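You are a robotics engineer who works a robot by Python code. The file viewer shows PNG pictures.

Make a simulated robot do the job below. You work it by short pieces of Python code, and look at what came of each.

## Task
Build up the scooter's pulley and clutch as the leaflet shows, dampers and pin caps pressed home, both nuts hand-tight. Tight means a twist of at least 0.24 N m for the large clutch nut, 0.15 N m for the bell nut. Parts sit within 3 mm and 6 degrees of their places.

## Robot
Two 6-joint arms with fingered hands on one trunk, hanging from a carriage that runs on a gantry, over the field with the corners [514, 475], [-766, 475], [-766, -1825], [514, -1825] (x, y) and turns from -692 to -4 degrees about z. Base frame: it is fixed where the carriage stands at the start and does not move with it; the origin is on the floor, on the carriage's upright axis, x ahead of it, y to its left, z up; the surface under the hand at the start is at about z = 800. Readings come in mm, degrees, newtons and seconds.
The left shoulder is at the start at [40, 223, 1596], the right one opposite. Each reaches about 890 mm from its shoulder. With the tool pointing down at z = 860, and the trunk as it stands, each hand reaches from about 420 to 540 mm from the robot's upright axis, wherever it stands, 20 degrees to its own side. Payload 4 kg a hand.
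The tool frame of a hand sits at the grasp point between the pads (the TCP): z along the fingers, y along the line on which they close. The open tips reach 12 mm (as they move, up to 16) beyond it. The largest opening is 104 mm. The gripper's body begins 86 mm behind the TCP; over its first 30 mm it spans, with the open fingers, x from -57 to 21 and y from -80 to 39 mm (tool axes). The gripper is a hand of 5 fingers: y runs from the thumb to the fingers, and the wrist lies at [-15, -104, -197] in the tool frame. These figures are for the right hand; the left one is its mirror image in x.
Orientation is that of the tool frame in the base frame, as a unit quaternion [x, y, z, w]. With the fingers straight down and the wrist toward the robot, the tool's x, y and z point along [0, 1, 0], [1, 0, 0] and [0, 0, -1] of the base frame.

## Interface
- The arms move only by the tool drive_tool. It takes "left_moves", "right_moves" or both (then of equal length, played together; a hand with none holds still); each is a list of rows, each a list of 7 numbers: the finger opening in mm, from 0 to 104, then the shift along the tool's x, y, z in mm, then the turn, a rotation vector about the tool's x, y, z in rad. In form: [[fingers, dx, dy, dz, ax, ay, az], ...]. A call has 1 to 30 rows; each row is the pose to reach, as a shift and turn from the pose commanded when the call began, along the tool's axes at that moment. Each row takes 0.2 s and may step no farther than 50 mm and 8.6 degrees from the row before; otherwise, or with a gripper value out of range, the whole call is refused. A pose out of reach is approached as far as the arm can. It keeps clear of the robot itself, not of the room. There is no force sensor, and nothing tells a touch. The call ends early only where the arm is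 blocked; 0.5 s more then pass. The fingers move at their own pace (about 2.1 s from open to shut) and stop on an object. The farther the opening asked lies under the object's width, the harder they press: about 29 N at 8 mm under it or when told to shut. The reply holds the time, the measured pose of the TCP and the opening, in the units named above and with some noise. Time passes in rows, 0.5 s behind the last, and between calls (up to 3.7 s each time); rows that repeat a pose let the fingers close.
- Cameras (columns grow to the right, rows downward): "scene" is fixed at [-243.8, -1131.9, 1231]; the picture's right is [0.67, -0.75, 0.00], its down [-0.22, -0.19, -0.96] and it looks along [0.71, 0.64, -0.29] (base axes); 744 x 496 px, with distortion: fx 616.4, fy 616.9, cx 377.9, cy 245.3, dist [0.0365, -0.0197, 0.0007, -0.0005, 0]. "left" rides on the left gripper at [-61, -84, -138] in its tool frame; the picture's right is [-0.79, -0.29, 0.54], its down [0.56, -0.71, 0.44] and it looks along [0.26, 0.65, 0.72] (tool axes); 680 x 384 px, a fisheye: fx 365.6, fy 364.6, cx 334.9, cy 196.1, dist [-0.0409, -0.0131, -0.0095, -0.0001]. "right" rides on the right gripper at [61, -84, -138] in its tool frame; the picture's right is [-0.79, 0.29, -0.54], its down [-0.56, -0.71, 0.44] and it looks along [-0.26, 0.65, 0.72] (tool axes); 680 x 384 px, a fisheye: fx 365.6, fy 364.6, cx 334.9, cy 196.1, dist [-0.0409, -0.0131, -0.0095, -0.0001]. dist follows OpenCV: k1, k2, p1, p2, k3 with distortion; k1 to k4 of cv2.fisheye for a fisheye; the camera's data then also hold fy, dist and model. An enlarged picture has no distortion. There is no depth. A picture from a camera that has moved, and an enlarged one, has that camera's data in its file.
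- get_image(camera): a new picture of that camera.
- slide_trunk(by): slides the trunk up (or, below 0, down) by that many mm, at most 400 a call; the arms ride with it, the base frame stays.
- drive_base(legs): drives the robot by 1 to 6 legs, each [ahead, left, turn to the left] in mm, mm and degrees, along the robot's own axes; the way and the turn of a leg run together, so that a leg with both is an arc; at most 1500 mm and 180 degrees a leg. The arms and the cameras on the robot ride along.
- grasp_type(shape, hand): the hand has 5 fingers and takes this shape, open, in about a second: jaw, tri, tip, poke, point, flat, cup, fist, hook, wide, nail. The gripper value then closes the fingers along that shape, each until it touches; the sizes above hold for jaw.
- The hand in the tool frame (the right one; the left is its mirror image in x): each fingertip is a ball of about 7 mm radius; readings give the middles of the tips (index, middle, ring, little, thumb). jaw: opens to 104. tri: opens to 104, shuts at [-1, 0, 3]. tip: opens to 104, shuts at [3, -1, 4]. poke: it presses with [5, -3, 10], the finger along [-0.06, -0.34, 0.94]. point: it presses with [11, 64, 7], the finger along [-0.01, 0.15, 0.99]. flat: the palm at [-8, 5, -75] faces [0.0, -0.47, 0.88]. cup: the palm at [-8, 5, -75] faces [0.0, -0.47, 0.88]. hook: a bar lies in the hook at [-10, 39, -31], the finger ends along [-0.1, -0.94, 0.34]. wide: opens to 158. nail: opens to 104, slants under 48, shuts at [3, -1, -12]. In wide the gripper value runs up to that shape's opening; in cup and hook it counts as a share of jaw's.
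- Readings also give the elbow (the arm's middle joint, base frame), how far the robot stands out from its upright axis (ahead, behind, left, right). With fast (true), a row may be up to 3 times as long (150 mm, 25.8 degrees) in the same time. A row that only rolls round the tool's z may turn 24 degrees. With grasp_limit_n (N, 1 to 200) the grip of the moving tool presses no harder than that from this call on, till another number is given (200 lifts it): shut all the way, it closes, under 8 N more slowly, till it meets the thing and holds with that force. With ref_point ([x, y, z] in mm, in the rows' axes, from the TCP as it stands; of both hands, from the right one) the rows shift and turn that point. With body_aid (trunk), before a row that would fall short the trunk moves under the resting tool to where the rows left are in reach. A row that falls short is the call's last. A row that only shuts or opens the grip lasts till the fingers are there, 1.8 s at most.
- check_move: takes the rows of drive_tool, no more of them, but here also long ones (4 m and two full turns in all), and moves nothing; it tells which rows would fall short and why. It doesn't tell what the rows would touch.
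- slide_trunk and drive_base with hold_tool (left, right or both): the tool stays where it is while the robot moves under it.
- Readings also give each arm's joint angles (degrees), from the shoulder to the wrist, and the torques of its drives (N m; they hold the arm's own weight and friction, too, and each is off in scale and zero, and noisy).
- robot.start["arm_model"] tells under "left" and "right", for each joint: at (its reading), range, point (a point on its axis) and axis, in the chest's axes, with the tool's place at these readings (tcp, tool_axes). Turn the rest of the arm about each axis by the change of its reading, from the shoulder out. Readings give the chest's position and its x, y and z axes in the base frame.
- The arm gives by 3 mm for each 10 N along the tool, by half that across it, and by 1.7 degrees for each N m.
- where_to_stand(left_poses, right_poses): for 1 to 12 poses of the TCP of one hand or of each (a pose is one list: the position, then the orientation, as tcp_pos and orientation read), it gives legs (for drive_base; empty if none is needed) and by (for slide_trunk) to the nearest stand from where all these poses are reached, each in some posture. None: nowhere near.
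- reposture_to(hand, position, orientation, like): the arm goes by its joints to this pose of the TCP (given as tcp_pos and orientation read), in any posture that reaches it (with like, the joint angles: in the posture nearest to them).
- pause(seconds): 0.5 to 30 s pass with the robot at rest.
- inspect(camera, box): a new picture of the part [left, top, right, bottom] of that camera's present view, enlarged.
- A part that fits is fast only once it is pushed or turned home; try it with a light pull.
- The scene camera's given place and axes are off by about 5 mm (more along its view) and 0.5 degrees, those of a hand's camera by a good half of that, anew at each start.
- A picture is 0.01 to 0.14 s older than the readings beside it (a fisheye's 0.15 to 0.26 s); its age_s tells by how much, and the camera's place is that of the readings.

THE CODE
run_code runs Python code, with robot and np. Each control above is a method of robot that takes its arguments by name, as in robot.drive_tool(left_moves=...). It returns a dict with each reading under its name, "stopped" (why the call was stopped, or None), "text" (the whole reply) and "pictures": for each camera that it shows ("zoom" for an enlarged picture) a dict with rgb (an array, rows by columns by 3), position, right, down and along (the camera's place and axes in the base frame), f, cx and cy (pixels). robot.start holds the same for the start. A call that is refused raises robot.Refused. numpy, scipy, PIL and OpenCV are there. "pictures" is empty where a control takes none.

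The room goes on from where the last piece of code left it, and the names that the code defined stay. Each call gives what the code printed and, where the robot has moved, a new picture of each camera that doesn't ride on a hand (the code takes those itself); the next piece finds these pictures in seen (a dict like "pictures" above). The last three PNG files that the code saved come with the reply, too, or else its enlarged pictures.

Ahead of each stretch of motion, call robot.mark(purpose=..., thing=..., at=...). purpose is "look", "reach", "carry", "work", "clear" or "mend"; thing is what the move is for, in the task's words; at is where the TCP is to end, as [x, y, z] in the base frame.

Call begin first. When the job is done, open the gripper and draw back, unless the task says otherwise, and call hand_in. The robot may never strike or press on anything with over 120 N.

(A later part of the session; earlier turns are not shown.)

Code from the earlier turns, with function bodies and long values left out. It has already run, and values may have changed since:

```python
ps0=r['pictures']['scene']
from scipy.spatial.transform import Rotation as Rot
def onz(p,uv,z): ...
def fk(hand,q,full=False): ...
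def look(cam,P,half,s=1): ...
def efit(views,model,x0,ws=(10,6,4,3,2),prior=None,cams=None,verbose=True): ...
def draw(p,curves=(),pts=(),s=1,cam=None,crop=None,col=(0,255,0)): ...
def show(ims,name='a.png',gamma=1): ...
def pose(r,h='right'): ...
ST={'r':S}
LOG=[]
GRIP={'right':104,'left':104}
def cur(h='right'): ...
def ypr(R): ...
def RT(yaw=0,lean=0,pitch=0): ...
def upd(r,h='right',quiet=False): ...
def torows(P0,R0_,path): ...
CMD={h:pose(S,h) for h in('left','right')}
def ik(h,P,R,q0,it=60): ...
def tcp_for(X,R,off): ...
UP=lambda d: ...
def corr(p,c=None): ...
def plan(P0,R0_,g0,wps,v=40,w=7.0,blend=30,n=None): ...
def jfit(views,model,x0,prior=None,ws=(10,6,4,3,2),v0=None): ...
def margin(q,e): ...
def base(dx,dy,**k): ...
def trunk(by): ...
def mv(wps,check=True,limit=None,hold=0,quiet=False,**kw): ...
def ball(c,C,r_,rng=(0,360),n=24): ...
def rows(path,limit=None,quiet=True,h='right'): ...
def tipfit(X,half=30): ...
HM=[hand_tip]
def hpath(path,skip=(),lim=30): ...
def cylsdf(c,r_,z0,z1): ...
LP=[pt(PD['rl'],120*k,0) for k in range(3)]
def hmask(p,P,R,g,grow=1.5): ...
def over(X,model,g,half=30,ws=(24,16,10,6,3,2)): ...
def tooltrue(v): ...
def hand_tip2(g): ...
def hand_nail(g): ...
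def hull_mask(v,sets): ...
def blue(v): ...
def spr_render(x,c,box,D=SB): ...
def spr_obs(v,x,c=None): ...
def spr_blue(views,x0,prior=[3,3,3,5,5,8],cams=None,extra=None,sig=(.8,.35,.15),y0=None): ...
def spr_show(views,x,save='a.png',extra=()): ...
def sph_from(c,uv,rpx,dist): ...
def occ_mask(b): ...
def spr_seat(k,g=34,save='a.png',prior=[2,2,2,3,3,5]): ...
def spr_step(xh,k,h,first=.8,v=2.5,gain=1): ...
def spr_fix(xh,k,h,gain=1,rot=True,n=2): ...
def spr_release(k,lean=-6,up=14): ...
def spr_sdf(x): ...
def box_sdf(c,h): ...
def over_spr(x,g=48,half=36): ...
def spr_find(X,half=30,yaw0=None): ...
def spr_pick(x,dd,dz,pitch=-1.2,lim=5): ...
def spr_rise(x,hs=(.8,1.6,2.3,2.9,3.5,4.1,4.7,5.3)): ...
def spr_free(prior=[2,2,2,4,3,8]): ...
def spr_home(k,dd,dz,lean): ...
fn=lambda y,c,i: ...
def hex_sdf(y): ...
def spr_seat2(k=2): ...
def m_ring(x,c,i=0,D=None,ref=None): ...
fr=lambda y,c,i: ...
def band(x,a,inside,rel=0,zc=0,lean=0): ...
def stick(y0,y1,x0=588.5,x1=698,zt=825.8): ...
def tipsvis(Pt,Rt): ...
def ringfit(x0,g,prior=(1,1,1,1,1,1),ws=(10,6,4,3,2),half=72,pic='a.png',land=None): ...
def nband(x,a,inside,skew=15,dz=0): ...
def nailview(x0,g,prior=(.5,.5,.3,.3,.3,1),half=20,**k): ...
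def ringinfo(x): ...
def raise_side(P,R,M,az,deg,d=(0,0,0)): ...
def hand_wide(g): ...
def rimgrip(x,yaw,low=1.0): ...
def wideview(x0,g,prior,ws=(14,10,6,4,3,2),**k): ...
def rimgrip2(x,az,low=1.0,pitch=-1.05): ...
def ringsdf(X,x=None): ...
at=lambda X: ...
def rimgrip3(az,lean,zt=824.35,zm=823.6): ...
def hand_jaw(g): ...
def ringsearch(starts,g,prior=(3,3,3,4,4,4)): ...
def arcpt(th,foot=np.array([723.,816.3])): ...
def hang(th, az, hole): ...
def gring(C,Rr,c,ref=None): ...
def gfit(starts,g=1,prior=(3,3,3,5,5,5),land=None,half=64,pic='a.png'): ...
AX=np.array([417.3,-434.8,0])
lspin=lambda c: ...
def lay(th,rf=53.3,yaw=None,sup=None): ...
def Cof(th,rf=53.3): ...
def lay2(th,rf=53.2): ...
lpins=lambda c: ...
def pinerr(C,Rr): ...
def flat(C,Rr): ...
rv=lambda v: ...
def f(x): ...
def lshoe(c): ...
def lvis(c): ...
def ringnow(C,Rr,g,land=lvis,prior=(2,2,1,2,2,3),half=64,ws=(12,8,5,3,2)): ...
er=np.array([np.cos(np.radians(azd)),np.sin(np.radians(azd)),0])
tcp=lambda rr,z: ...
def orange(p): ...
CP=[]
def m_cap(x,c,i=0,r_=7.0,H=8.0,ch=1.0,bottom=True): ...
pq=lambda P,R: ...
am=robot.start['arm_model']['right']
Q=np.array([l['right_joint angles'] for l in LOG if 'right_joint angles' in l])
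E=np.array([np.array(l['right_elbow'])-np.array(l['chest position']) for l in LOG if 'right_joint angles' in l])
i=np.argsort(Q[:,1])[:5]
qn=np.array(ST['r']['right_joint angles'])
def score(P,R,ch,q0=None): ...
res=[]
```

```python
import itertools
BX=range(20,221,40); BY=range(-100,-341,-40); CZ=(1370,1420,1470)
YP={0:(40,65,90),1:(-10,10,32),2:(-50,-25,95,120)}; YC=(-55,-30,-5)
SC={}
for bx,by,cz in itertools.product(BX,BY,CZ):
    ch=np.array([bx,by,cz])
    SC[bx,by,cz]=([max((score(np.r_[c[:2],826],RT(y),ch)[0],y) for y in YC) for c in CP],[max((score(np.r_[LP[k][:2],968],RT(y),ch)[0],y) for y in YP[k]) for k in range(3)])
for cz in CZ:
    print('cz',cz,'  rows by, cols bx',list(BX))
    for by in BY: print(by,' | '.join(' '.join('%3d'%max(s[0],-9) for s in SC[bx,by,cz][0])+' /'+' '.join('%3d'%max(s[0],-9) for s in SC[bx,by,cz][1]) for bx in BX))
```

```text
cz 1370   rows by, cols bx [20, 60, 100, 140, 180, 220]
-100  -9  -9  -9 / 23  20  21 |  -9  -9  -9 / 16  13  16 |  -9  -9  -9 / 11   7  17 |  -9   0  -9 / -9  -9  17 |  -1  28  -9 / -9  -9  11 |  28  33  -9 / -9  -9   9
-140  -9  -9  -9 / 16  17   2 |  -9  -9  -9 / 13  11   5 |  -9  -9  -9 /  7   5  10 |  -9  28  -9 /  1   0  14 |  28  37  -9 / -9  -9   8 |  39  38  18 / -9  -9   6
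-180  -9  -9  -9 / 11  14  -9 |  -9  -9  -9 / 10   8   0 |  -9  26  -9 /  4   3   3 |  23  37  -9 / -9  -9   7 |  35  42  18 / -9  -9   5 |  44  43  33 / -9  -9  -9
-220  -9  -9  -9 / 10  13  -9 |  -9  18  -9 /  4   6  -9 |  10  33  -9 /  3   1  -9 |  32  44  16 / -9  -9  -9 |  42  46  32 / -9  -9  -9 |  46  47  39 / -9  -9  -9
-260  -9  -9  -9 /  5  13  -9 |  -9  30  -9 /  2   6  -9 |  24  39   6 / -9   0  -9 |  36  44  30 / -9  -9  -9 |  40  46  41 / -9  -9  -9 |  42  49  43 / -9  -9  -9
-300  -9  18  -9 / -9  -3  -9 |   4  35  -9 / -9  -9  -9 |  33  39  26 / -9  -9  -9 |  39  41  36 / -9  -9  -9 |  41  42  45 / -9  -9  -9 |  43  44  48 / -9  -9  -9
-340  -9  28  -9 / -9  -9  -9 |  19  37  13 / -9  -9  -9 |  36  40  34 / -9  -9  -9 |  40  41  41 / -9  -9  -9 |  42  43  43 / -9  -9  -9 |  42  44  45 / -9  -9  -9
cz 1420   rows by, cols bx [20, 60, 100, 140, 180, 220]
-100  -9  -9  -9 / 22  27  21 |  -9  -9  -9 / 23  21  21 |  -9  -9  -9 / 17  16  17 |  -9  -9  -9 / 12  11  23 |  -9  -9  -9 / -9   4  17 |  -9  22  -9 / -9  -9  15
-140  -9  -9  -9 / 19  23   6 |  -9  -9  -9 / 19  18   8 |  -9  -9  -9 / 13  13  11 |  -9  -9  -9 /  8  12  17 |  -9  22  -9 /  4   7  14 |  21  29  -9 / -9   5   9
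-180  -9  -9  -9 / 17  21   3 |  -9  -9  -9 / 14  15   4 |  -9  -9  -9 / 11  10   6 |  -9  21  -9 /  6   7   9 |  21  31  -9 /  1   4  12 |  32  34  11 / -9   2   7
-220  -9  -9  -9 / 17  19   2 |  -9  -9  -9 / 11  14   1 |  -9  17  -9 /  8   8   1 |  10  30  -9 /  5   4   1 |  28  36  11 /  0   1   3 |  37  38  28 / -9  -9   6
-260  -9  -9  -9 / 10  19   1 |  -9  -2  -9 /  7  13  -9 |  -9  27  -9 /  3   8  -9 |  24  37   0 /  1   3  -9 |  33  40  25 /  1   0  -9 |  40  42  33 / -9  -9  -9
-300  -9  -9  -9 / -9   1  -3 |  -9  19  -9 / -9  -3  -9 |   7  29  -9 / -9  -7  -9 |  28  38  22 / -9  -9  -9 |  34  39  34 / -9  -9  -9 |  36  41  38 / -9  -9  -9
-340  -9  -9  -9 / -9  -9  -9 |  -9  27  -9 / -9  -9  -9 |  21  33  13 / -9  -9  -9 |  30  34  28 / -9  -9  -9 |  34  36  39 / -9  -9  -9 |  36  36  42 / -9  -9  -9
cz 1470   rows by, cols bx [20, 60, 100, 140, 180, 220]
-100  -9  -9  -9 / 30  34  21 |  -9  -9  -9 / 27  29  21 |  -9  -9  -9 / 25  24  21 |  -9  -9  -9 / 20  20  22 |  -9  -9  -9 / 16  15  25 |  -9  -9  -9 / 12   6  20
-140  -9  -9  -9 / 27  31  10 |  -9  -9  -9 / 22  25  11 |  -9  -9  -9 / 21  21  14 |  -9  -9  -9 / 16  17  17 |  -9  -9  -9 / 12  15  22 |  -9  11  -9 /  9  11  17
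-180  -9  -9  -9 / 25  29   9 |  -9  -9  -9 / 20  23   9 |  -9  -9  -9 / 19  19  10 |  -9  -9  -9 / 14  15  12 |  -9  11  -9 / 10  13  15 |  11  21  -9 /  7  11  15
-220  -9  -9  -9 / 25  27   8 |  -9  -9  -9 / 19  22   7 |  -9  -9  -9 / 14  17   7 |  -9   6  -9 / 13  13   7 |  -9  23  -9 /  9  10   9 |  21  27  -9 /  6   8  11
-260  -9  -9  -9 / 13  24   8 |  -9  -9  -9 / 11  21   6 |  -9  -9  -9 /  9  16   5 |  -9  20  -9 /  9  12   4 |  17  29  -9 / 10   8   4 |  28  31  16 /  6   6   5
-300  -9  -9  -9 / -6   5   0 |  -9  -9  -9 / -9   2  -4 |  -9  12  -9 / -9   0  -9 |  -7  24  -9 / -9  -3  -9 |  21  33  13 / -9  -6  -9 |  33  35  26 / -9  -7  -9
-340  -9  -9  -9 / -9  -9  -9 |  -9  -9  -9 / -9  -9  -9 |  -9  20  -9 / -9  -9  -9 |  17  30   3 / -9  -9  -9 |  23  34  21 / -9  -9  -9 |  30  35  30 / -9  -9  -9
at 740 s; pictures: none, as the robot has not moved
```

```python
def emu(poses,ch):
    "check poses as if the chest stood at ch"
    d=np.array(ST['r']['chest position'])-np.array(ch,float); P,R=CMD['right']
    t=robot.check_move(right_moves=torows(P,R,[(P+UP(80),RT(10),30)]+[(np.array(p)+d,r_,30) for p,r_ in poses]))['text']; return t.split('\n')[0][:170]
for ch in((215,-250,1471),(200,-240,1450),(220,-220,1450)):
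    print(ch)
    home=(np.array([560,-620,1000.]),RT(10))
    for k,ys in((0,(65,80,95)),(1,(10,25,40)),(2,(-25,95,110))):
        for y in ys:
            l=LP[k]; s,q=score(np.r_[l[:2],960],RT(y),np.array(ch)); print('  pin',k,y,int(s),q.round(),emu([home,(np.r_[l[:2]+[20,-20],1010],RT(y)),(np.r_[l[:2],955],RT(y))],ch))
    for c in CP:
        s,q=score(np.r_[c[:2],826],RT(-30),np.array(ch)); print('  cap',int(s),q.round(),emu([home,(np.r_[c[:2],880],RT(-30)),(np.r_[c[:2],822],RT(-30))],ch))
```

```text
(215, -250, 1471)
  pin 0 65 6 [-45.  -4.   0. 138.  32. -80. -70.] right hand would fall short: row 3 (row 3: joint 3 at its end (1 is at the shoulder); short by 41.0 mm and 9.0 degrees; another posture of the arm reaches the last pose; 
  pin 0 80 7 [-40.  -1.   0. 137.  35. -90. -79.] right hand would fall short: row 3 (row 3: joint 3 at its end (1 is at the shoulder); short by 10.0 mm and 3.0 degrees; another posture of the arm reaches the last pose; 
  pin 0 95 9 [ -35.   -2.    0.  135.   36. -102.  -89.] every row is in reach
  pin 1 10 6 [-48.  -7.   0. 134.   7. -51. -20.] every row is in reach
  pin 1 25 8 [-47.   3.   0. 135.  19. -55. -29.] every row is in reach
  pin 1 40 8 [-45.  12.   0. 136.  30. -59. -38.] every row is in reach
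  pin 2 -25 -99 [-41. -23.   0. 124. -34. -38.  -3.] right hand would fall short: row 3, 4 (row 3: the arm would meet the robot's body; short by 93.0 mm and 16.0 degrees; the last pose is in reach with the trunk moved by 10
  pin 2 95 7 [ -20.   -3.    0.  126.   35. -107.  -86.] every row is in reach
  pin 2 110 -99 [ -15.   -6.    0.  123.   33. -115.  -98.] right hand would fall short: row 3, 4 (row 3: joint 5 at its end (1 is at the shoulder); short by 17.0 mm and 7.0 degrees; another posture of the arm reaches the last pos
  cap 19 [ 15.  20.   0.  46.   2. -29.  28.] every row is in reach
  cap 20 [  3.  25.   0.  59.   8. -30.  30.] every row is in reach
  cap 11 [ 23.  28.   0.  30.  28. -22.   4.] every row is in reach
(200, -240, 1450)
  pin 0 65 3 [-43.   0.   0. 141.  33. -82. -65.] right hand would fall short: row 3, 4 (row 3: joint 3 at its end (1 is at the shoulder); short by 68.0 mm and 15.0 degrees; another posture of the arm reaches the last po
  pin 0 80 4 [-38.   3.   0. 140.  38. -92. -73.] right hand would fall short: row 3 (row 3: joint 3 at its end (1 is at the shoulder); short by 47.0 mm and 13.0 degrees; another posture of the arm reaches the last pose;
  pin 0 95 6 [ -32.    2.    0.  138.   40. -104.  -83.] right hand would fall short: row 3 (row 3: joint 3 at its end (1 is at the shoulder); short by 9.0 mm and 3.0 degrees; another posture of the arm reaches the last pose; w
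  pin 1 10 6 [-46.  -4.   0. 138.   7. -56. -16.] right hand would fall short: row 3 (row 3: joint 3 at its end (1 is at the shoulder); short by 11.0 mm and 0.0 degrees; another posture of the arm reaches the last pose; 
  pin 1 25 5 [-46.   7.   0. 138.  19. -58. -24.] right hand would fall short: row 3 (row 3: joint 3 at its end (1 is at the shoulder); short by 11.0 mm and 1.0 degrees; another posture of the arm reaches the last pose; 
  pin 1 40 5 [-44.  17.   0. 138.  31. -60. -32.] every row is in reach
  pin 2 -25 -99 [-38. -23.   0. 128. -34. -43.  -6.] right hand would fall short: row 3, 4 (row 3: the arm would meet the robot's body; short by 86.0 mm and 14.0 degrees; the last pose is in reach with the trunk moved by 50
  pin 2 95 5 [ -17.   -0.    0.  128.   39. -110.  -81.] every row is in reach
  pin 2 110 -99 [ -13.   -3.    0.  125.   38. -115.  -93.] right hand would fall short: row 3, 4 (row 3: joint 5 at its end (1 is at the shoulder); short by 17.0 mm and 8.0 degrees; another posture of the arm reaches the last pos
  cap 22 [ 17.  21.   0.  48.   5. -32.  26.] every row is in reach
  cap 23 [  4.  27.   0.  61.  11. -34.  28.] every row is in reach
  cap 14 [ 25.  29.   0.  31.  28. -25.   4.] every row is in reach
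(220, -220, 1450)
  pin 0 65 1 [-48.  10.   0. 142.  38. -74. -61.] right hand would fall short: row 3, 4 (row 3: joint 3 at its end (1 is at the shoulder); short by 71.0 mm and 16.0 degrees; another posture of the arm reaches the last po
  pin 0 80 2 [-43.  13.   0. 141.  44. -84. -70.] right hand would fall short: row 3, 4 (row 3: joint 3 at its end (1 is at the shoulder); short by 56.0 mm and 16.0 degrees; another posture of the arm reaches the last po
  pin 0 95 4 [-38.  12.   0. 139.  46. -96. -80.] right hand would fall short: row 3 (row 3: joint 3 at its end (1 is at the shoulder); short by 38.0 mm and 12.0 degrees; another posture of the arm reaches the last pose;
  pin 1 10 6 [-51.   4.   0. 138.   8. -50.  -9.] right hand would fall short: row 3 (row 3: joint 3 at its end (1 is at the shoulder); short by 14.0 mm and 0.0 degrees; another posture of the arm reaches the last pose; 
  pin 1 25 5 [-51.  16.   0. 138.  20. -50. -17.] right hand would fall short: row 3 (row 3: joint 3 at its end (1 is at the shoulder); short by 7.0 mm and 1.0 degrees; another posture of the arm reaches the last pose; w
  pin 1 40 5 [-51.  27.   0. 138.  32. -51. -27.] every row is in reach
  pin 2 -25 -99 [-42. -23.   0. 130. -30. -44.  -4.] right hand would fall short: row 3, 4 (row 3: the arm would meet the robot's body; short by 72.0 mm and 12.0 degrees; another posture of the arm reaches the last pose; wi
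  pin 2 95 9 [ -22.    7.    0.  131.   46. -105.  -78.] every row is in reach
  pin 2 110 -99 [ -17.    4.    0.  128.   44. -115.  -91.] right hand would fall short: row 3, 4 (row 3: joint 5 at its end (1 is at the shoulder); short by 6.0 mm and 3.0 degrees; another posture of the arm reaches the last pose
  cap 22 [ 14.  23.   0.  50.   9. -32.  25.] every row is in reach
  cap 22 [  1.  29.   0.  62.  15. -32.  27.] every row is in reach
  cap 14 [ 23.  31.   0.  31.  34. -25.  -1.] every row is in reach
at 740 s; pictures: scene
```

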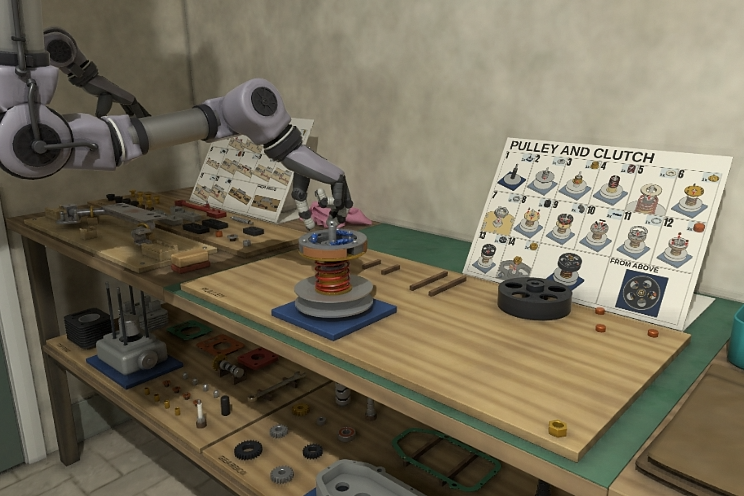

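```python
XR=np.r_[AX[:2],949.0,0,0,154.3]
P,R=CMD['right']
robot.mark(purpose='clear',thing='retainer ring',at=[float(v) for v in P+er*8+UP(50)])
r=mv([(P+er*8+UP(50),R,60,25)],limit=200)
robot.mark(purpose='reach',thing='pin cap',at=[float(CP[2][0]),float(CP[2][1]),826.])
r=base(213-29.4,-258+102.4)
r=robot.grasp_type(shape='tip',hand='right'); upd(r); GRIP['right']=104; HM[0]=hand_tip2
ch=np.array(ST['r']['chest position']); print(ch,CMD['right'][0],ypr(CMD['right'][1]))
for y in(-60,-45,-30,-15,0): print(y,[ (int(s),q.round()) for s,q in [score(np.r_[CP[2][:2],824],RT(y),ch)]],[ (int(s),q.round()) for s,q in [score(np.r_[CP[0][:2],824],RT(y),ch)]])
```

```text
Traceback (most recent call last):
  File "code425", line 5, in <module>
    r=mv([(P+er*8+UP(50),R,60,25)],limit=200)
  File "code49", line 7, in mv
    if not t.startswith('every row'): raise Stop(t[:500])
                                      ^^^^^^^^^^^^^^^^^^^
Stop: right hand would fall short: row 4, 5, 6 (row 4: the arm would meet the robot's body; short by 6.0 mm and 0.0 degrees; the last pose is in reach with the trunk moved by 50.0 mm; with body_aid the robot looks for a place from which the rows are in reach)
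right fingertips at the last pose, as now bent (base frame): [[473.0, -370.0, 1003.0], [466.0, -386.0, 1003.0], [436.0, -388.0, 1063.0], [426.0, -401.0, 1069.0], [438.0, -359.0, 1004.0]]
at 740 s; pictures: scene
```

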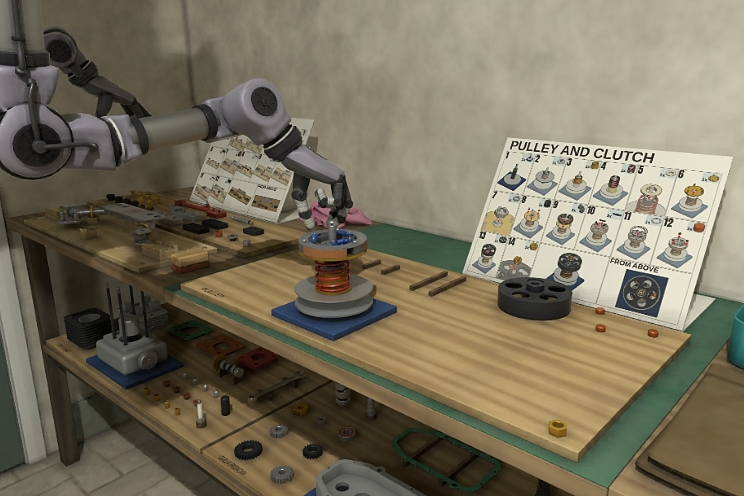

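```python
P,R=CMD['right']
wps=[(P+np.array([6,0,16]),R,25,20),(P+np.array([45,-50,45]),R,60,35)]
print(hpath(plan(P,R,21,wps),lim=12))
robot.mark(purpose='clear',thing='retainer ring',at=[float(v) for v in wps[-1][0]])
r=mv(wps,limit=200)
robot.mark(purpose='reach',thing='pin cap',at=[float(CP[2][0]),float(CP[2][1]),826.])
r=base(213-29.4,-258+102.4)
r=robot.grasp_type(shape='tip',hand='right'); upd(r); GRIP['right']=104; HM[0]=hand_tip2
ch=np.array(ST['r']['chest position']); print(ch,CMD['right'][0],ypr(CMD['right'][1]))
for y in(-60,-45,-30,-15,0): print(y,[ (int(s),q.round()) for s,q in [score(np.r_[CP[2][:2],824],RT(y),ch)]],[ (int(s),q.round()) for s,q in [score(np.r_[CP[0][:2],824],RT(y),ch)]])
```

```text
{'plate': 9.8, 'pins': 9.7, 's2': 11.0, 'ring': 9.5}
t=741.1  [ 493.4 -425.8 1002.7] ypr [-27.99  -0.06  -0.1 ] | -cmd [-0.35 -0.91  1.6 ] [-0.1  -0.06  0.01] w 48.3 q [ -1   1   0 106 -16 -73  28] cz 1471.5
base [  29.4 -102.4   -0.2] -> [ 213.  -259.9   -0.2]
t=743.1  [ 676.8 -580.7 1002.7] ypr [-27.99  -0.02  -0.26] | -cmd [-0.28  0.84  0.8 ] [-0.07 -0.11  0.  ] w 58.3 q [ -1   1   0 106 -16 -73  28] cz 1471.7
t=744.0  [ 677.1 -580.9 1002.7] ypr [-27.99  -0.02  -0.26] | -cmd [0.02 0.64 0.8 ] [-0.07 -0.11  0.  ] w 93.8 q [ -1   1   0 106 -16 -73  28] cz 1471.7
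[ 210.8 -256.4 1471.7] [ 677.08 -581.54 1001.9 ] [-28.    -0.01  -0.13]
-60 [(1, array([ 28.,  23.,   0.,  16., -22., -25.,  72.]))] [(19, array([ 22.,  15.,   0.,  35., -28., -39.,  76.]))]
-45 [(9, array([ 24.,  24.,   0.,  25.,  -2., -21.,  43.]))] [(22, array([ 18.,  16.,   0.,  41., -17., -32.,  56.]))]
-30 [(11, array([ 24.,  27.,   0.,  28.,  26., -21.,   4.]))] [(18, array([ 16.,  19.,   0.,  44.,   1., -29.,  29.]))]
-15 [(-99, array([ 35.,  31.,   0.,  12.,  65., -24., -50.]))] [(18, array([ 17.,  22.,   0.,  46.,  24., -29.,  -2.]))]
0 [(-99, array([ 24.,  33.,   0.,  31.,  68., -35., -54.]))] [(23, array([ 20.,  25.,   0.,  43.,  47., -33., -34.]))]
at 744 s; pictures: scene
```

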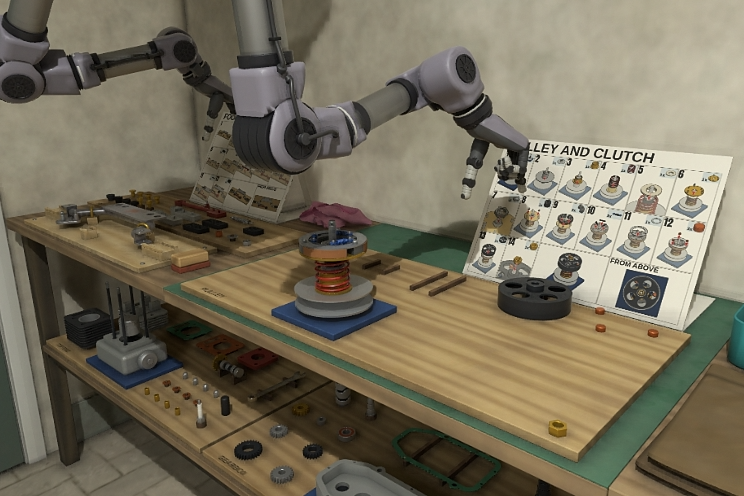

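```python
PT=np.array([2.4,-0.4,0]); CAPM=lambda X:(lambda c:m_cap(X,c,r_=7.47,H=8.2))
def capw(X): return lambda Y:cylsdf(Y,np.r_[X[:2],0],7.5,X[2]-8.2,X[2])
j=2; X=CP[j]; R1=RT(-35); OFF=np.array([0,2.5,0.5])
Ph=tcp_for(np.r_[X[:2],846],R1,PT)-OFF
P,R=CMD['right']; wps=[(Ph+np.array([0,25,55]),R1,40,45),(Ph,R1,32,25)]
path=plan(P,R,104,wps,blend=50); print(len(path),hpath(path))
robot.mark(purpose='reach',thing='pin cap',at=[float(X[0]),float(X[1]),826.])
r=mv(wps,blend=50)
Pt,Rt,sc,b0=over(X,CAPM(X),32)
```

```text
11 {'board': 19.6}
t=747.6  [ 681.  -864.5  846.8] ypr [-35.08  -0.    -0.26] | -cmd [-2.21  2.09  1.3 ] [-0.15 -0.21 -0.08] w 30.3 q [ 17  28   0  41  14 -28  23] cz 1471.7
fit [ 0.    0.    0.    0.    0.92 -0.29  1.12] ['95% in, med 0.24']
true-cmd [-1.84  1.4   0.8 ] part in tool [ 4.4   0.33 21.94]
at 748 s; pictures: scene, a.png
```

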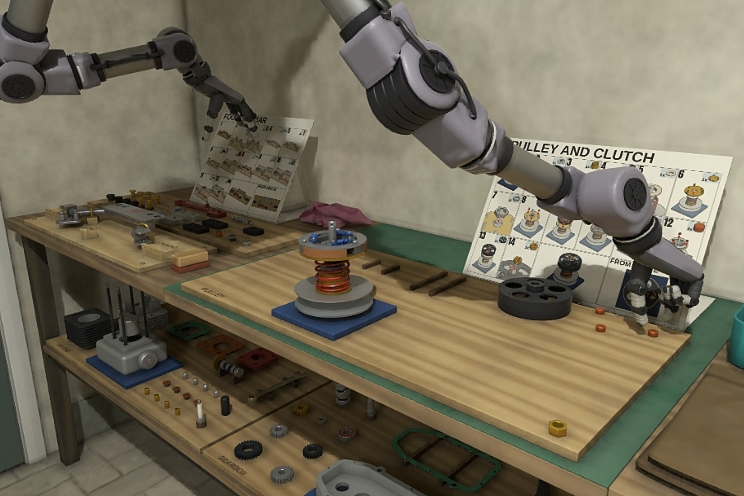

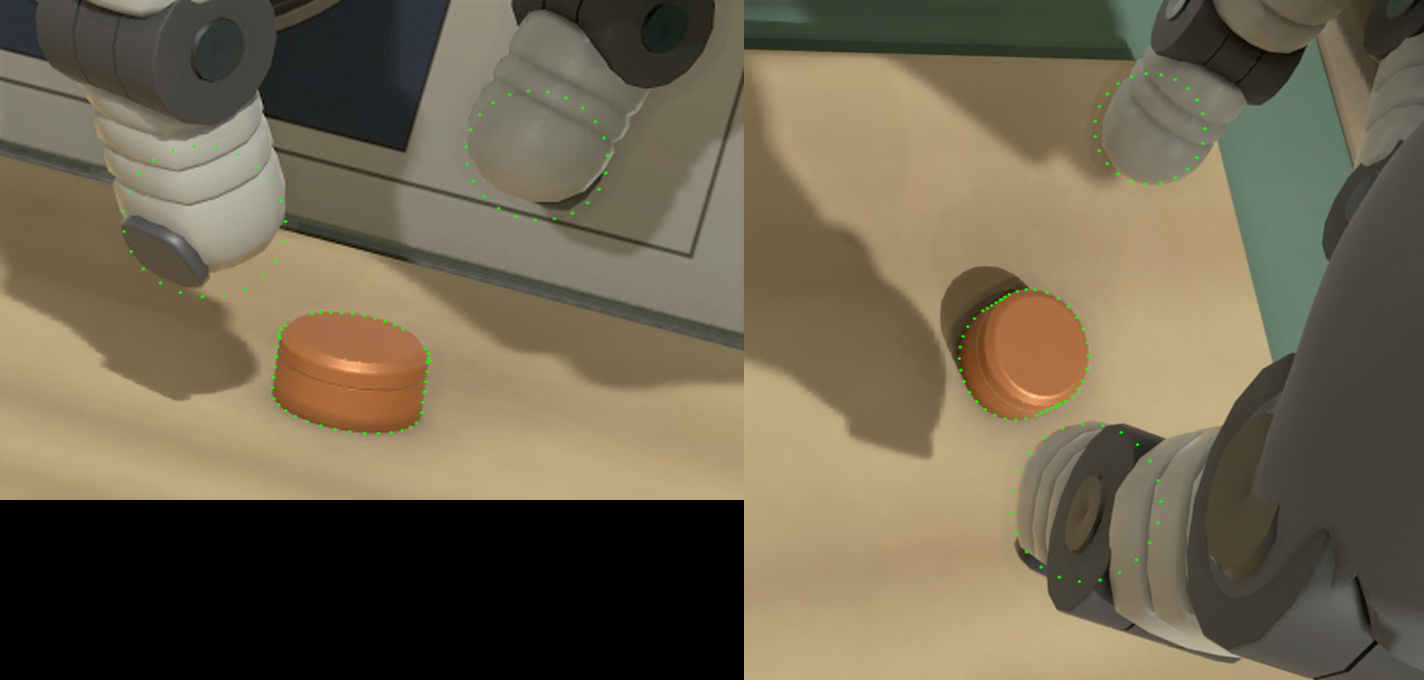

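```python
OFF=Pt-CMD['right'][0]
Pg=tcp_for(np.r_[X[:2],825.9],R1,PT)-OFF
r=mv([(Pg,R1,26,12)])
Pt,Rt,sc,b0=over(X,CAPM(X),26,half=22); print(Pt)
```

```text
t=748.8  [ 684.2 -864.6  825.1] ypr [-35.08  -0.    -0.26] | -cmd [-0.85  0.9  -0.  ] [-0.15 -0.21 -0.08] w 25.8 q [ 24  26   0  28  16 -21  17] cz 1471.7
fit [ 0.    0.    0.   -0.    0.93  0.27  1.09] ['88% in, med 0.30']
true-cmd [-2.71  1.35  1.19] part in tool [2.94 0.26 1.94]
[ 682.35 -864.14  826.29]
at 749 s; pictures: scene, a.png
```

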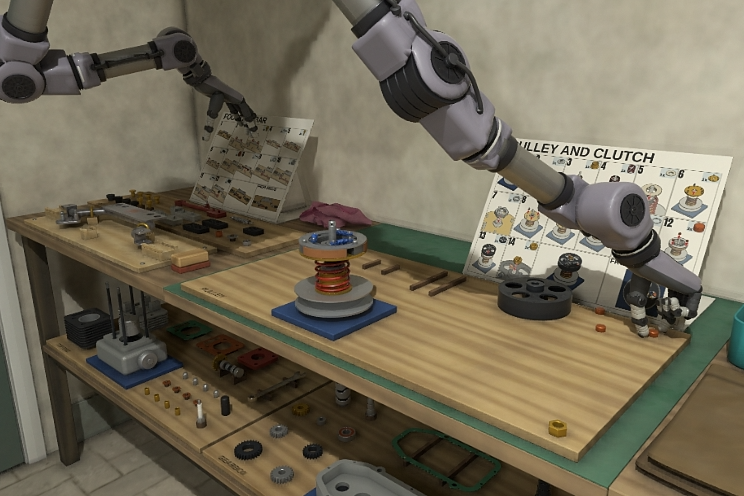

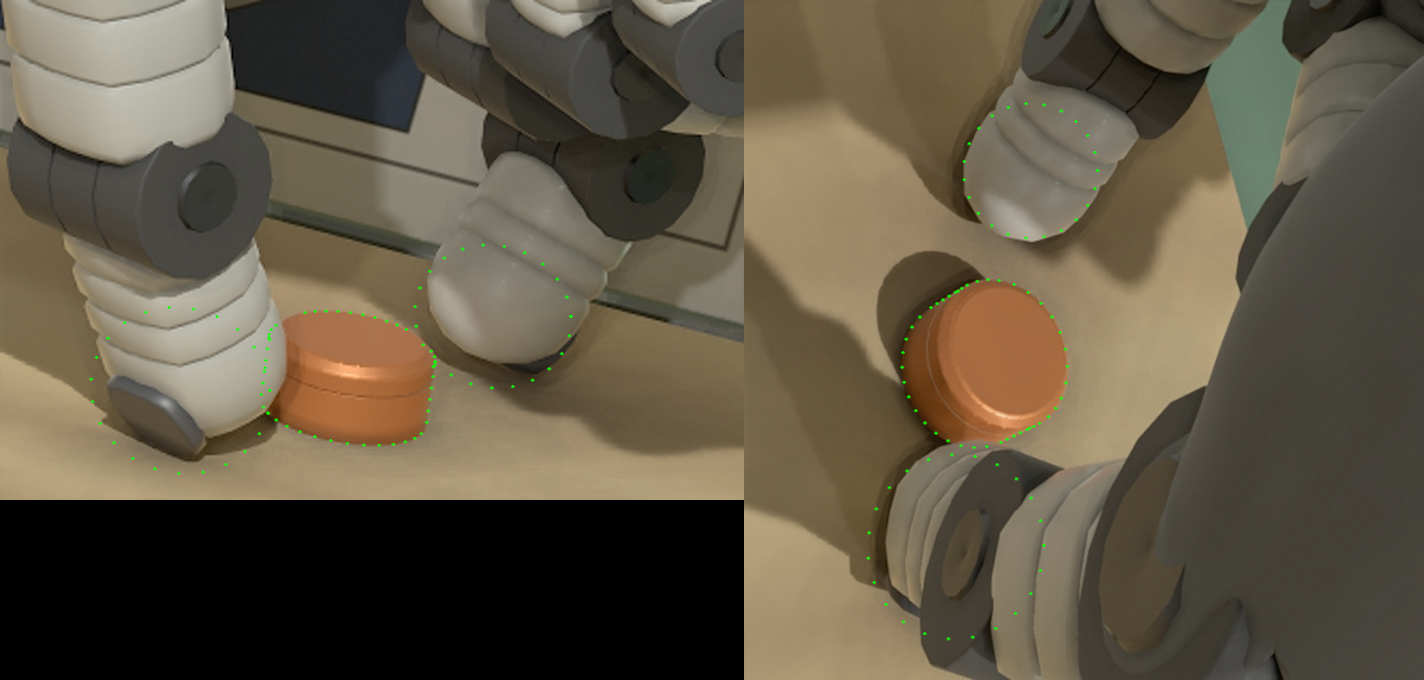

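```python
P,R=CMD['right']; P=P+R@np.array([.4,0,.6])
robot.mark(purpose='carry',thing='pin cap',at=[float(LP[1][0]),float(LP[1][1]),958.])
r=rows([(P,R,20)]+[(P,R,0)]*5,limit=5,quiet=False); print(np.array(r['right_fingertips'])[[0,4]])
z1=look('scene',X,22)
r=rows([(P+UP(s),R,0) for s in(2,6,12)],limit=5,quiet=False); print(np.array(r['right_fingertips'])[[0,4]])
z2=look('scene',X+UP(8),22); b=look('right',X+UP(12),26); show([z1,z2],'a.png',.8); show(b,'b.png',.8)
```

```text
t=750.9  [ 683.4 -864.3  825.7] ypr [-35.08  -0.    -0.26] | -cmd [-1.88  0.87  1.2 ] [-0.15 -0.21 -0.08] w 14.3 q [ 23  26   0  28  16 -21  18] cz 1471.7
[[  7.5  12.2   2.9]
 [  0.2 -13.4   2.8]]
t=752.0  [ 683.  -863.5  836.4] ypr [-35.08  -0.11  -0.2 ] | -cmd [-2.28  1.67 -0.1 ] [-0.2  -0.11 -0.08] w 11.8 q [ 19  27   0  36  14 -25  22] cz 1471.7
[[  6.5  11.3   2.9]
 [  0.8 -10.3   3.1]]
at 752 s; pictures: scene, a.png, b.png
```

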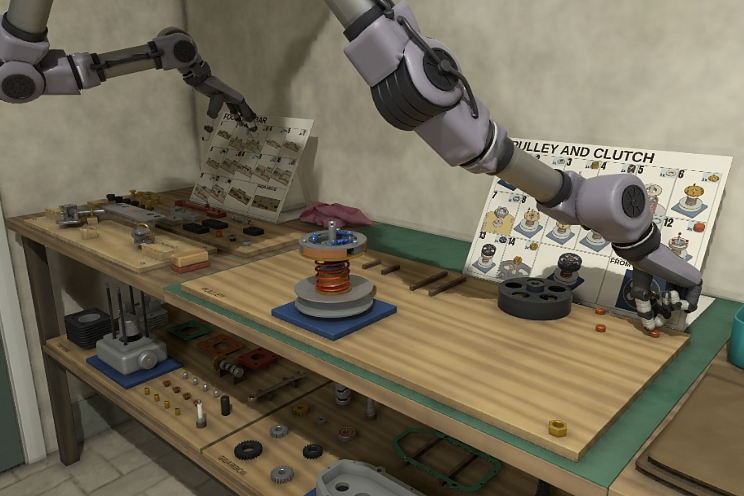

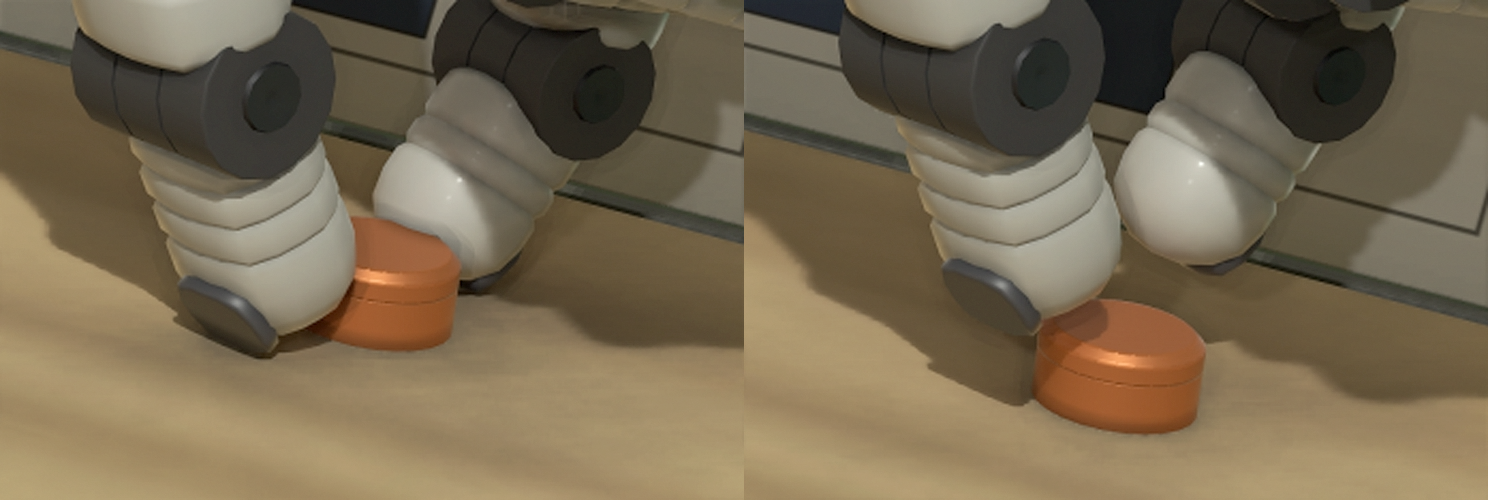

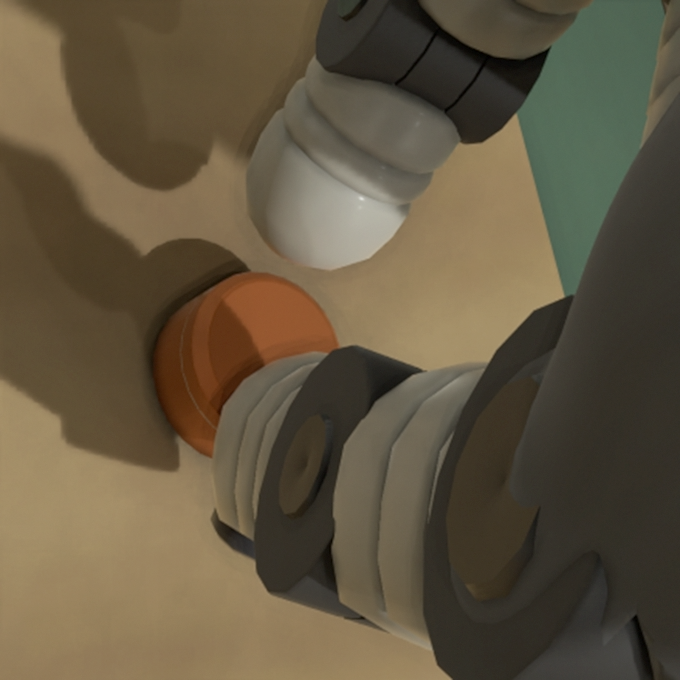

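```python
for i,l in enumerate(LOG):
    if 'right_tcp_pos' in l and l['right_shape'] in('tip',) and l['right_tcp_pos'][2]<850:
        T=np.array(l['right_fingertips']); P_,R_=pose(l,'right'); print(i,round(l['clock'],1),l['right_shape'],P_.round(1),ypr(R_).round(),l['right_grip_width'],T[0],T[4])
```

```text
168 398.5 tip [ 419.  -617.   842.9] [-44.  -0.   0.] 21.4 [ 7.3 16.3  4. ] [  0.9 -17.8   2.7]
169 399.0 tip [ 418.8 -617.   842.8] [-44.  -0.   0.] 21.7 [ 7.3 16.3  4. ] [ -0.3 -19.4   4. ]
170 400.5 tip [ 418.3 -617.8  825.9] [-44.   0.   0.] 21.8 [ 7.3 16.3  4. ] [ -0.3 -19.4   4. ]
171 402.2 tip [ 417.9 -617.9  825.7] [-44.  -0.   0.] 8.9 [5.9 9.6 4.3] [ -1.4 -11.7   2.8]
177 414.4 tip [ 338.9 -656.3  840.2] [3. 0. 0.] 19.5 [ 6.9 18.4  4.9] [ -0.5 -18.5   2.7]
178 416.1 tip [ 339.7 -657.9  826.5] [3. 0. 0.] 19.6 [ 6.9 18.4  4.9] [ -0.5 -18.5   2.7]
179 417.6 tip [ 339.5 -657.9  826.4] [ 3. -0.  0.] 3.6 [6.  9.5 5.8] [ -2.  -11.    3.3]
191 445.1 tip [ 431.  -903.8  843.6] [10. -0.  0.] 21.7 [ 6.  16.5  4.3] [  0.9 -19.3   2.7]
192 446.5 tip [ 432.2 -901.1  826.5] [10. -0.  0.] 21.4 [ 7.5 17.1  3.5] [  0.9 -19.3   2.7]
193 447.4 tip [ 430.5 -902.2  826.6] [10. -0.  0.] 21.4 [ 7.5 17.1  3.5] [  0.9 -19.3   2.7]
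194 447.9 tip [ 430.7 -902.4  826.7] [10. -0.  0.] 21.4 [ 7.5 17.1  3.5] [  0.9 -19.3   2.7]
195 449.6 tip [ 430.8 -902.5  826.1] [10. -0.  0.] 3.6 [6.3 7.6 3.4] [ -2.2 -12.4   3.8]
346 747.6 tip [ 681.  -864.5  846.8] [-35.  -0.  -0.] 30.3 [ 8.1 23.2  4.6] [ -0.1 -23.8   3.6]
347 748.8 tip [ 684.2 -864.6  825.1] [-35.  -0.  -0.] 25.8 [ 7.  19.1  3.5] [  0.6 -20.3   4. ]
348 750.9 tip [ 683.4 -864.3  825.7] [-35.  -0.  -0.] 14.3 [ 7.5 12.2  2.9] [  0.2 -13.4   2.8]
349 752.0 tip [ 683.  -863.5  836.4] [-35.  -0.  -0.] 11.8 [ 6.5 11.3  2.9] [  0.8 -10.3   3.1]
at 752 s; pictures: none, as the robot has not moved
```

```python
for i,l in enumerate(LOG):
    if 'right_tcp_pos' in l and 195<i<275 and (l['right_tcp_pos'][2]<850 or LOG[i-1]['right_tcp_pos'][2]<835):
        T=np.array(l['right_fingertips']); P_,R_=pose(l,'right'); print(i,round(l['clock'],1),l['right_shape'],P_.round(1),ypr(R_).round(),l['right_grip_width'],T[0],T[4])
for i in (172,180,196):
    l=LOG[i];T=np.array(l['right_fingertips']); P_,R_=pose(l,'right'); print(i,round(l['clock'],1),l['right_shape'],P_.round(1),ypr(R_).round(),l['right_grip_width'],T[0],T[4])
```

```text
196 451.4 tip [ 430.2 -847.6  929.5] [15. -0.  0.] 4.8 [6.3 7.6 3.4] [ -1.3 -12.2   2.4]
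211 481.5 tri [ 512.3 -609.2  846.8] [-117.   -0.    0.] 44.2 [ 8.1 28.9  3.6] [  0.1 -30.2   2.5]
212 483.0 tri [ 513.2 -611.4  825.5] [-117.   -0.    0.] 40.4 [ 8.  26.9  4.1] [  0.3 -28.5   3.2]
213 484.9 tri [ 513.1 -611.1  825.2] [-117.   -0.    0.] 24.3 [ 8.1 18.5  4.1] [ -0.4 -20.2   2.9]
214 486.2 tri [ 512.4 -610.4  844.8] [-117.   -0.    0.] 24.2 [ 8.1 18.5  4.1] [ -0.4 -20.2   2.9]
222 504.4 tri [ 435.7 -818.8  828.6] [-11.   0.  -4.] 44.3 [ 8.6 29.4  4.3] [  0.6 -29.5   3.4]
223 505.9 tri [ 435.4 -818.8  828.4] [-12.   0.  -4.] 27.6 [ 6.7 21.2  4.9] [ -0.8 -23.2   2.5]
224 508.6 tri [ 366.  -649.4  986.3] [ 9. -0. -4.] 24.7 [ 6.7 21.2  4.9] [ -0.8 -22.4   3.9]
235 531.5 tri [ 541.4 -856.   828.3] [-84.  -0.   0.] 43.0 [ 7.9 27.9  4.3] [ -0.5 -29.4   3.2]
236 533.4 tri [ 541.3 -856.1  828.3] [-84.  -0.   0.] 22.1 [ 7.3 17.5  4.2] [ -0.8 -20.8   2.8]
237 538.5 tri [ 430.5 -694.8 1006.8] [61.  0. -0.] 21.8 [ 7.  17.2  3.8] [ -0.8 -20.8   2.8]
249 560.6 nail [ 483.  -676.5  841. ] [-46.   0.   0.] 47.6 [  8.4  29.7 -12.5] [  0.4 -31.7 -13. ]
250 562.7 nail [ 477.2 -684.8  815.7] [-47. -12.  -2.] 47.8 [  8.4  29.7 -12.5] [  0.4 -31.7 -13. ]
251 564.0 nail [ 477.8 -683.2  810.2] [-47. -12.  -2.] 47.6 [  9.4  28.9 -12. ] [  0.4 -31.7 -13. ]
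252 564.7 nail [ 478.9 -684.   810.9] [-47. -12.  -2.] 37.7 [  7.5  23.8 -11.5] [ -0.7 -26.2 -13.1]
253 566.2 nail [ 476.8 -682.5  834.6] [-47. -12.  -2.] 31.9 [  8.   22.2 -11.1] [ -0.5 -25.2 -13.2]
254 567.6 nail [ 481.6 -612.6  870.5] [-62.  -9.  -2.] 31.9 [  8.   22.2 -11.1] [ -0.5 -25.2 -13.2]
262 584.1 nail [ 542.7 -479.6  816.6] [51. 10.  1.] 48.8 [  8.5  29.4 -11.3] [  0.  -31.8 -12.8]
263 585.2 nail [ 544.2 -480.7  810.3] [51. 10.  1.] 48.0 [  8.6  29.4 -12.2] [  0.  -31.8 -12.8]
264 586.1 nail [ 544.5 -480.1  808.6] [51. 10.  1.] 36.2 [  7.7  23.6 -12.4] [  0.2 -25.4 -13. ]
265 587.6 nail [ 542.1 -481.2  833.4] [51. 10.  1.] 13.8 [  7.4   9.1 -11.5] [  1.9 -15.6 -13.5]
266 590.4 nail [ 535.  -475.3  815.4] [53.  9.  1.] 48.8 [  9.   29.5 -10.8] [ -0.4 -31.5 -12.9]
267 592.2 nail [ 535.1 -476.   809.3] [53.  9. -0.] 36.6 [  8.2  23.9 -10.7] [  1.6 -26.3 -12.7]
268 593.9 nail [ 534.7 -477.   811.9] [53.  9. -0.] 33.3 [  8.3  21.9 -11.9] [  0.4 -24.8 -12.9]
269 595.1 nail [ 544.  -481.7  837.2] [53.  9.  0.] 33.3 [  8.3  21.9 -11.9] [  0.4 -24.8 -12.9]
172 405.1 tip [ 375.5 -454.7  955.4] [-44.  -0.   0.] 7.0 [5.9 9.6 4.3] [ -0.7 -11.1   3.2]
180 420.8 tip [ 449.4 -460.6  955.8] [-1. -4. -4.] 3.4 [6.  9.5 5.8] [ -1.1 -11.7   3. ]
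196 451.4 tip [ 430.2 -847.6  929.5] [15. -0.  0.] 4.8 [6.3 7.6 3.4] [ -1.3 -12.2   2.4]
at 752 s; pictures: none, as the robot has not moved
```

```python
g0=corr(ps0); print('leaflet foot',onz(g0,[684,331],801),onz(g0,[464,274],801))
z=look('scene',X,18); x=efit([z],lambda x,c,i:m_cap(np.r_[x,X[2]],c,r_=7.47,H=8.2),X[:2],ws=(10,6,3,2)); print('moved',x-X[:2]); X=np.r_[x,X[2]]; CP[2]=X
OFF=np.array([-2.5,1.4,1.0]); NT=np.array([4.0,-0.8,0])
robot.mark(purpose='mend',thing='pin cap',at=[float(X[0]),float(X[1]),810.])
r=robot.grasp_type(shape='nail',hand='right'); upd(r); GRIP['right']=104; HM[0]=hand_nail
P,R=CMD['right']; Ph=tcp_for(np.r_[X[:2],816.],R1,NT)-OFF
print(robot.check_move(right_moves=torows(P,R,[(Ph+UP(-7.5),R1,28)]))['text'][:200], score(Ph+UP(-7),R1,ch))
```

```text
leaflet foot [ 769.37 -883.63  801.  ] [ 763.6  -461.41  801.  ]
fit [ 684.47 -863.64] ['70% in, med 0.45']
moved [ 0.21 -1.74]
t=753.1  [ 682.7 -863.7  837.3] ypr [-35.08  -0.    -0.26] | -cmd [-2.58  1.47  0.8 ] [-0.15 -0.21 -0.08] w 97.2 q [ 19  27   0  36  15 -25  21] cz 1471.7
right hand would fall short: row 1 (row 1: the arm is stretched; short by 10.0 mm and 0.0 degrees; the last pose is in reach with the trunk moved by -100.0 mm; with body_aid the robot looks for a plac (-99, array([ 24.52,  25.27,   0.  ,  23.66,  12.81, -17.5 ,  20.19]))
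at 753 s; pictures: scene, 2103_zoom.png
```

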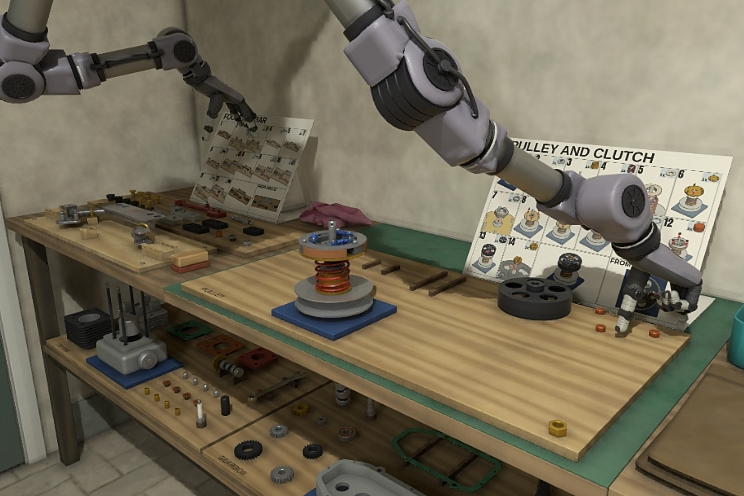

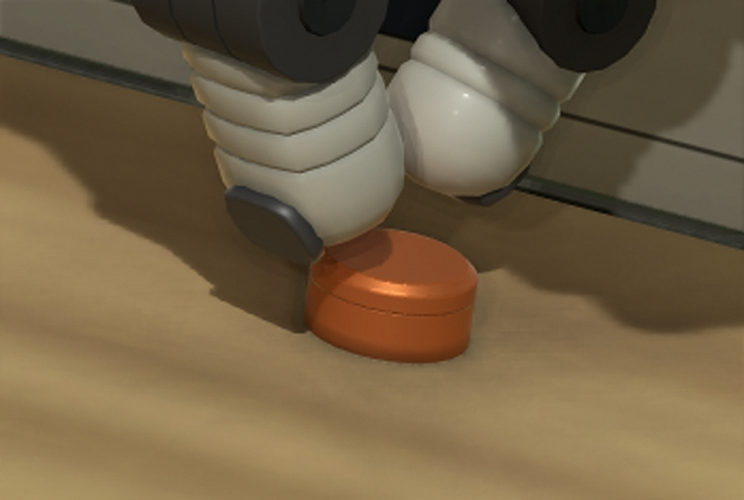

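```python
P,R=CMD['right']; P1=np.r_[Ph[:2],P[2]]
r=rows([(P1,R1,28)]*2+[(P1,R1,28)]*5,limit=200,quiet=False); print(np.array(r['right_fingertips'])[[0,4]])
r=trunk(-20); print(CMD['right'][0])
def over2(X,model,g,half=24,ws=(24,16,10,6,3,2),pic='a.png'):
    sc,b0=tipfit(X+UP(4),half); b0['mask']=hull_mask(b0,*cur(),g) if False else hmask(b0,*cur(),g,.5)
    jfit([b0],lambda x,c,i:model(c),[0.],ws=ws); Pt,Rt=tooltrue(b0); print('true',Pt,'true-cmd',Pt-CMD['right'][0],'part in tool',Rt.T@(X-Pt))
    TT=tipsvis(Pt,Rt); T2=TT-Rt@[.3,-1.9,-.3]
    show([draw(sc,model(corr(sc))+[ball(corr(sc),TT[0],7),ball(corr(sc),TT[4],7.6)]),draw(b0,model(corr(b0))+[ball(corr(b0),T2[0],7),ball(corr(b0),T2[4],7.6)])],pic,.7); return Pt,Rt,sc,b0
Pt,Rt,sc,b0=over2(X,CAPM(X),28)
```

```text
t=755.1  [ 684.7 -867.2  835.8] ypr [-35.08  -0.    -0.26] | -cmd [-0.63  1.57 -0.7 ] [-0.15 -0.21 -0.08] w 29.8 q [ 20  27   0  34  16 -24  20] cz 1471.7
[[  8.3  18.6 -13.1]
 [  1.  -23.5 -12.7]]
t=756.0  [ 684.5 -868.8  816.6] ypr [-35.08  -0.    -0.26] | -cmd [-0.83 -0.03  0.1 ] [-0.15 -0.21 -0.08] w 27.4 q [ 20  27   0  35  16 -24  20] cz 1452.0
[ 685.33 -868.77  816.5 ]
fit [ 0.    0.    0.   -0.    1.09 -0.05  0.87] ['97% in, med 0.27']
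true [ 683.08 -867.13  816.92] true-cmd [-2.25  1.64  0.42] part in tool [ 3.65 -0.83 -7.44]
at 756 s; pictures: scene, a.png
```

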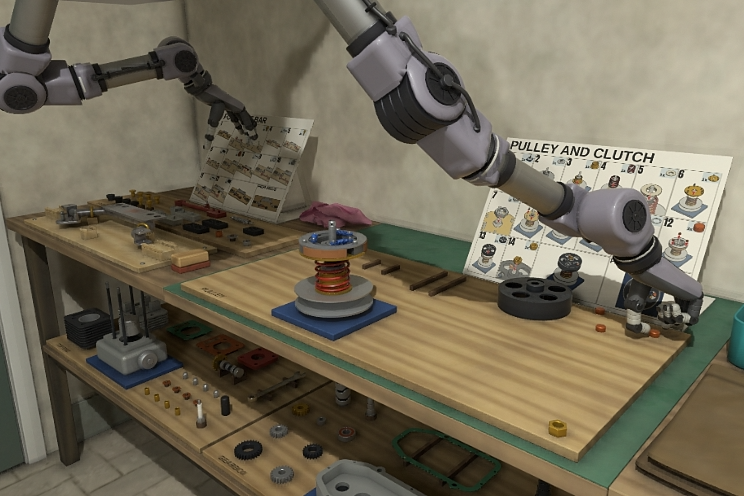

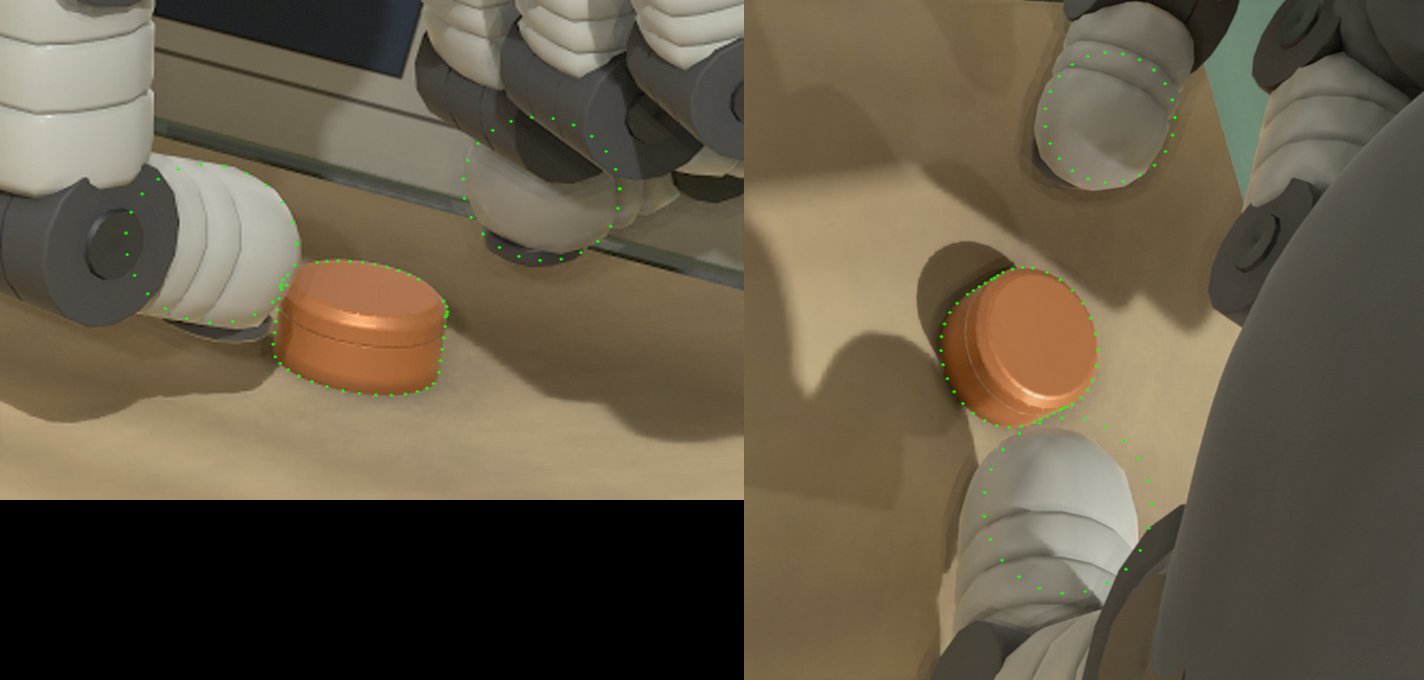

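```python
P,R=CMD['right']; P1=P+R@np.array([-.3,.8,7.2])
r=rows([(P+(P1-P)*s,R,26) for s in(.5,.95,1)]+[(P1,R,0)]*4,limit=8,quiet=False); print(np.array(r['right_fingertips'])[[0,4]])
z1=look('scene',X,20); b1=look('right',X,22)
robot.mark(purpose='carry',thing='pin cap',at=[float(LP[1][0]),float(LP[1][1]),942.])
r=rows([(P1+UP(s),R,0) for s in(3,9,16)],limit=8,quiet=False); print(np.array(r['right_fingertips'])[[0,4]])
z2=look('scene',X+UP(10),20); b=look('right',X+UP(16),22); show([z1,z2],'a.png',.8); show([b1,b],'b.png',.8)
```

```text
t=758.7  [ 685.3 -869.1  809.3] ypr [-35.08  -0.    -0.26] | -cmd [-0.51  0.38 -0.  ] [-0.15 -0.21 -0.08] w 8.3 q [ 24  27   0  29  17 -22  17] cz 1452.0
[[  6.7   8.5 -12. ]
 [  0.  -14.9 -12.8]]
t=759.8  [ 683.  -868.1  825.2] ypr [-35.08  -0.    -0.26] | -cmd [-2.81  1.38 -0.1 ] [-0.15 -0.21 -0.08] w 7.8 q [ 18  28   0  39  15 -27  22] cz 1452.0
[[  6.3   9.4 -10.9]
 [  0.  -14.9 -12.8]]
at 760 s; pictures: scene, a.png, b.png
```

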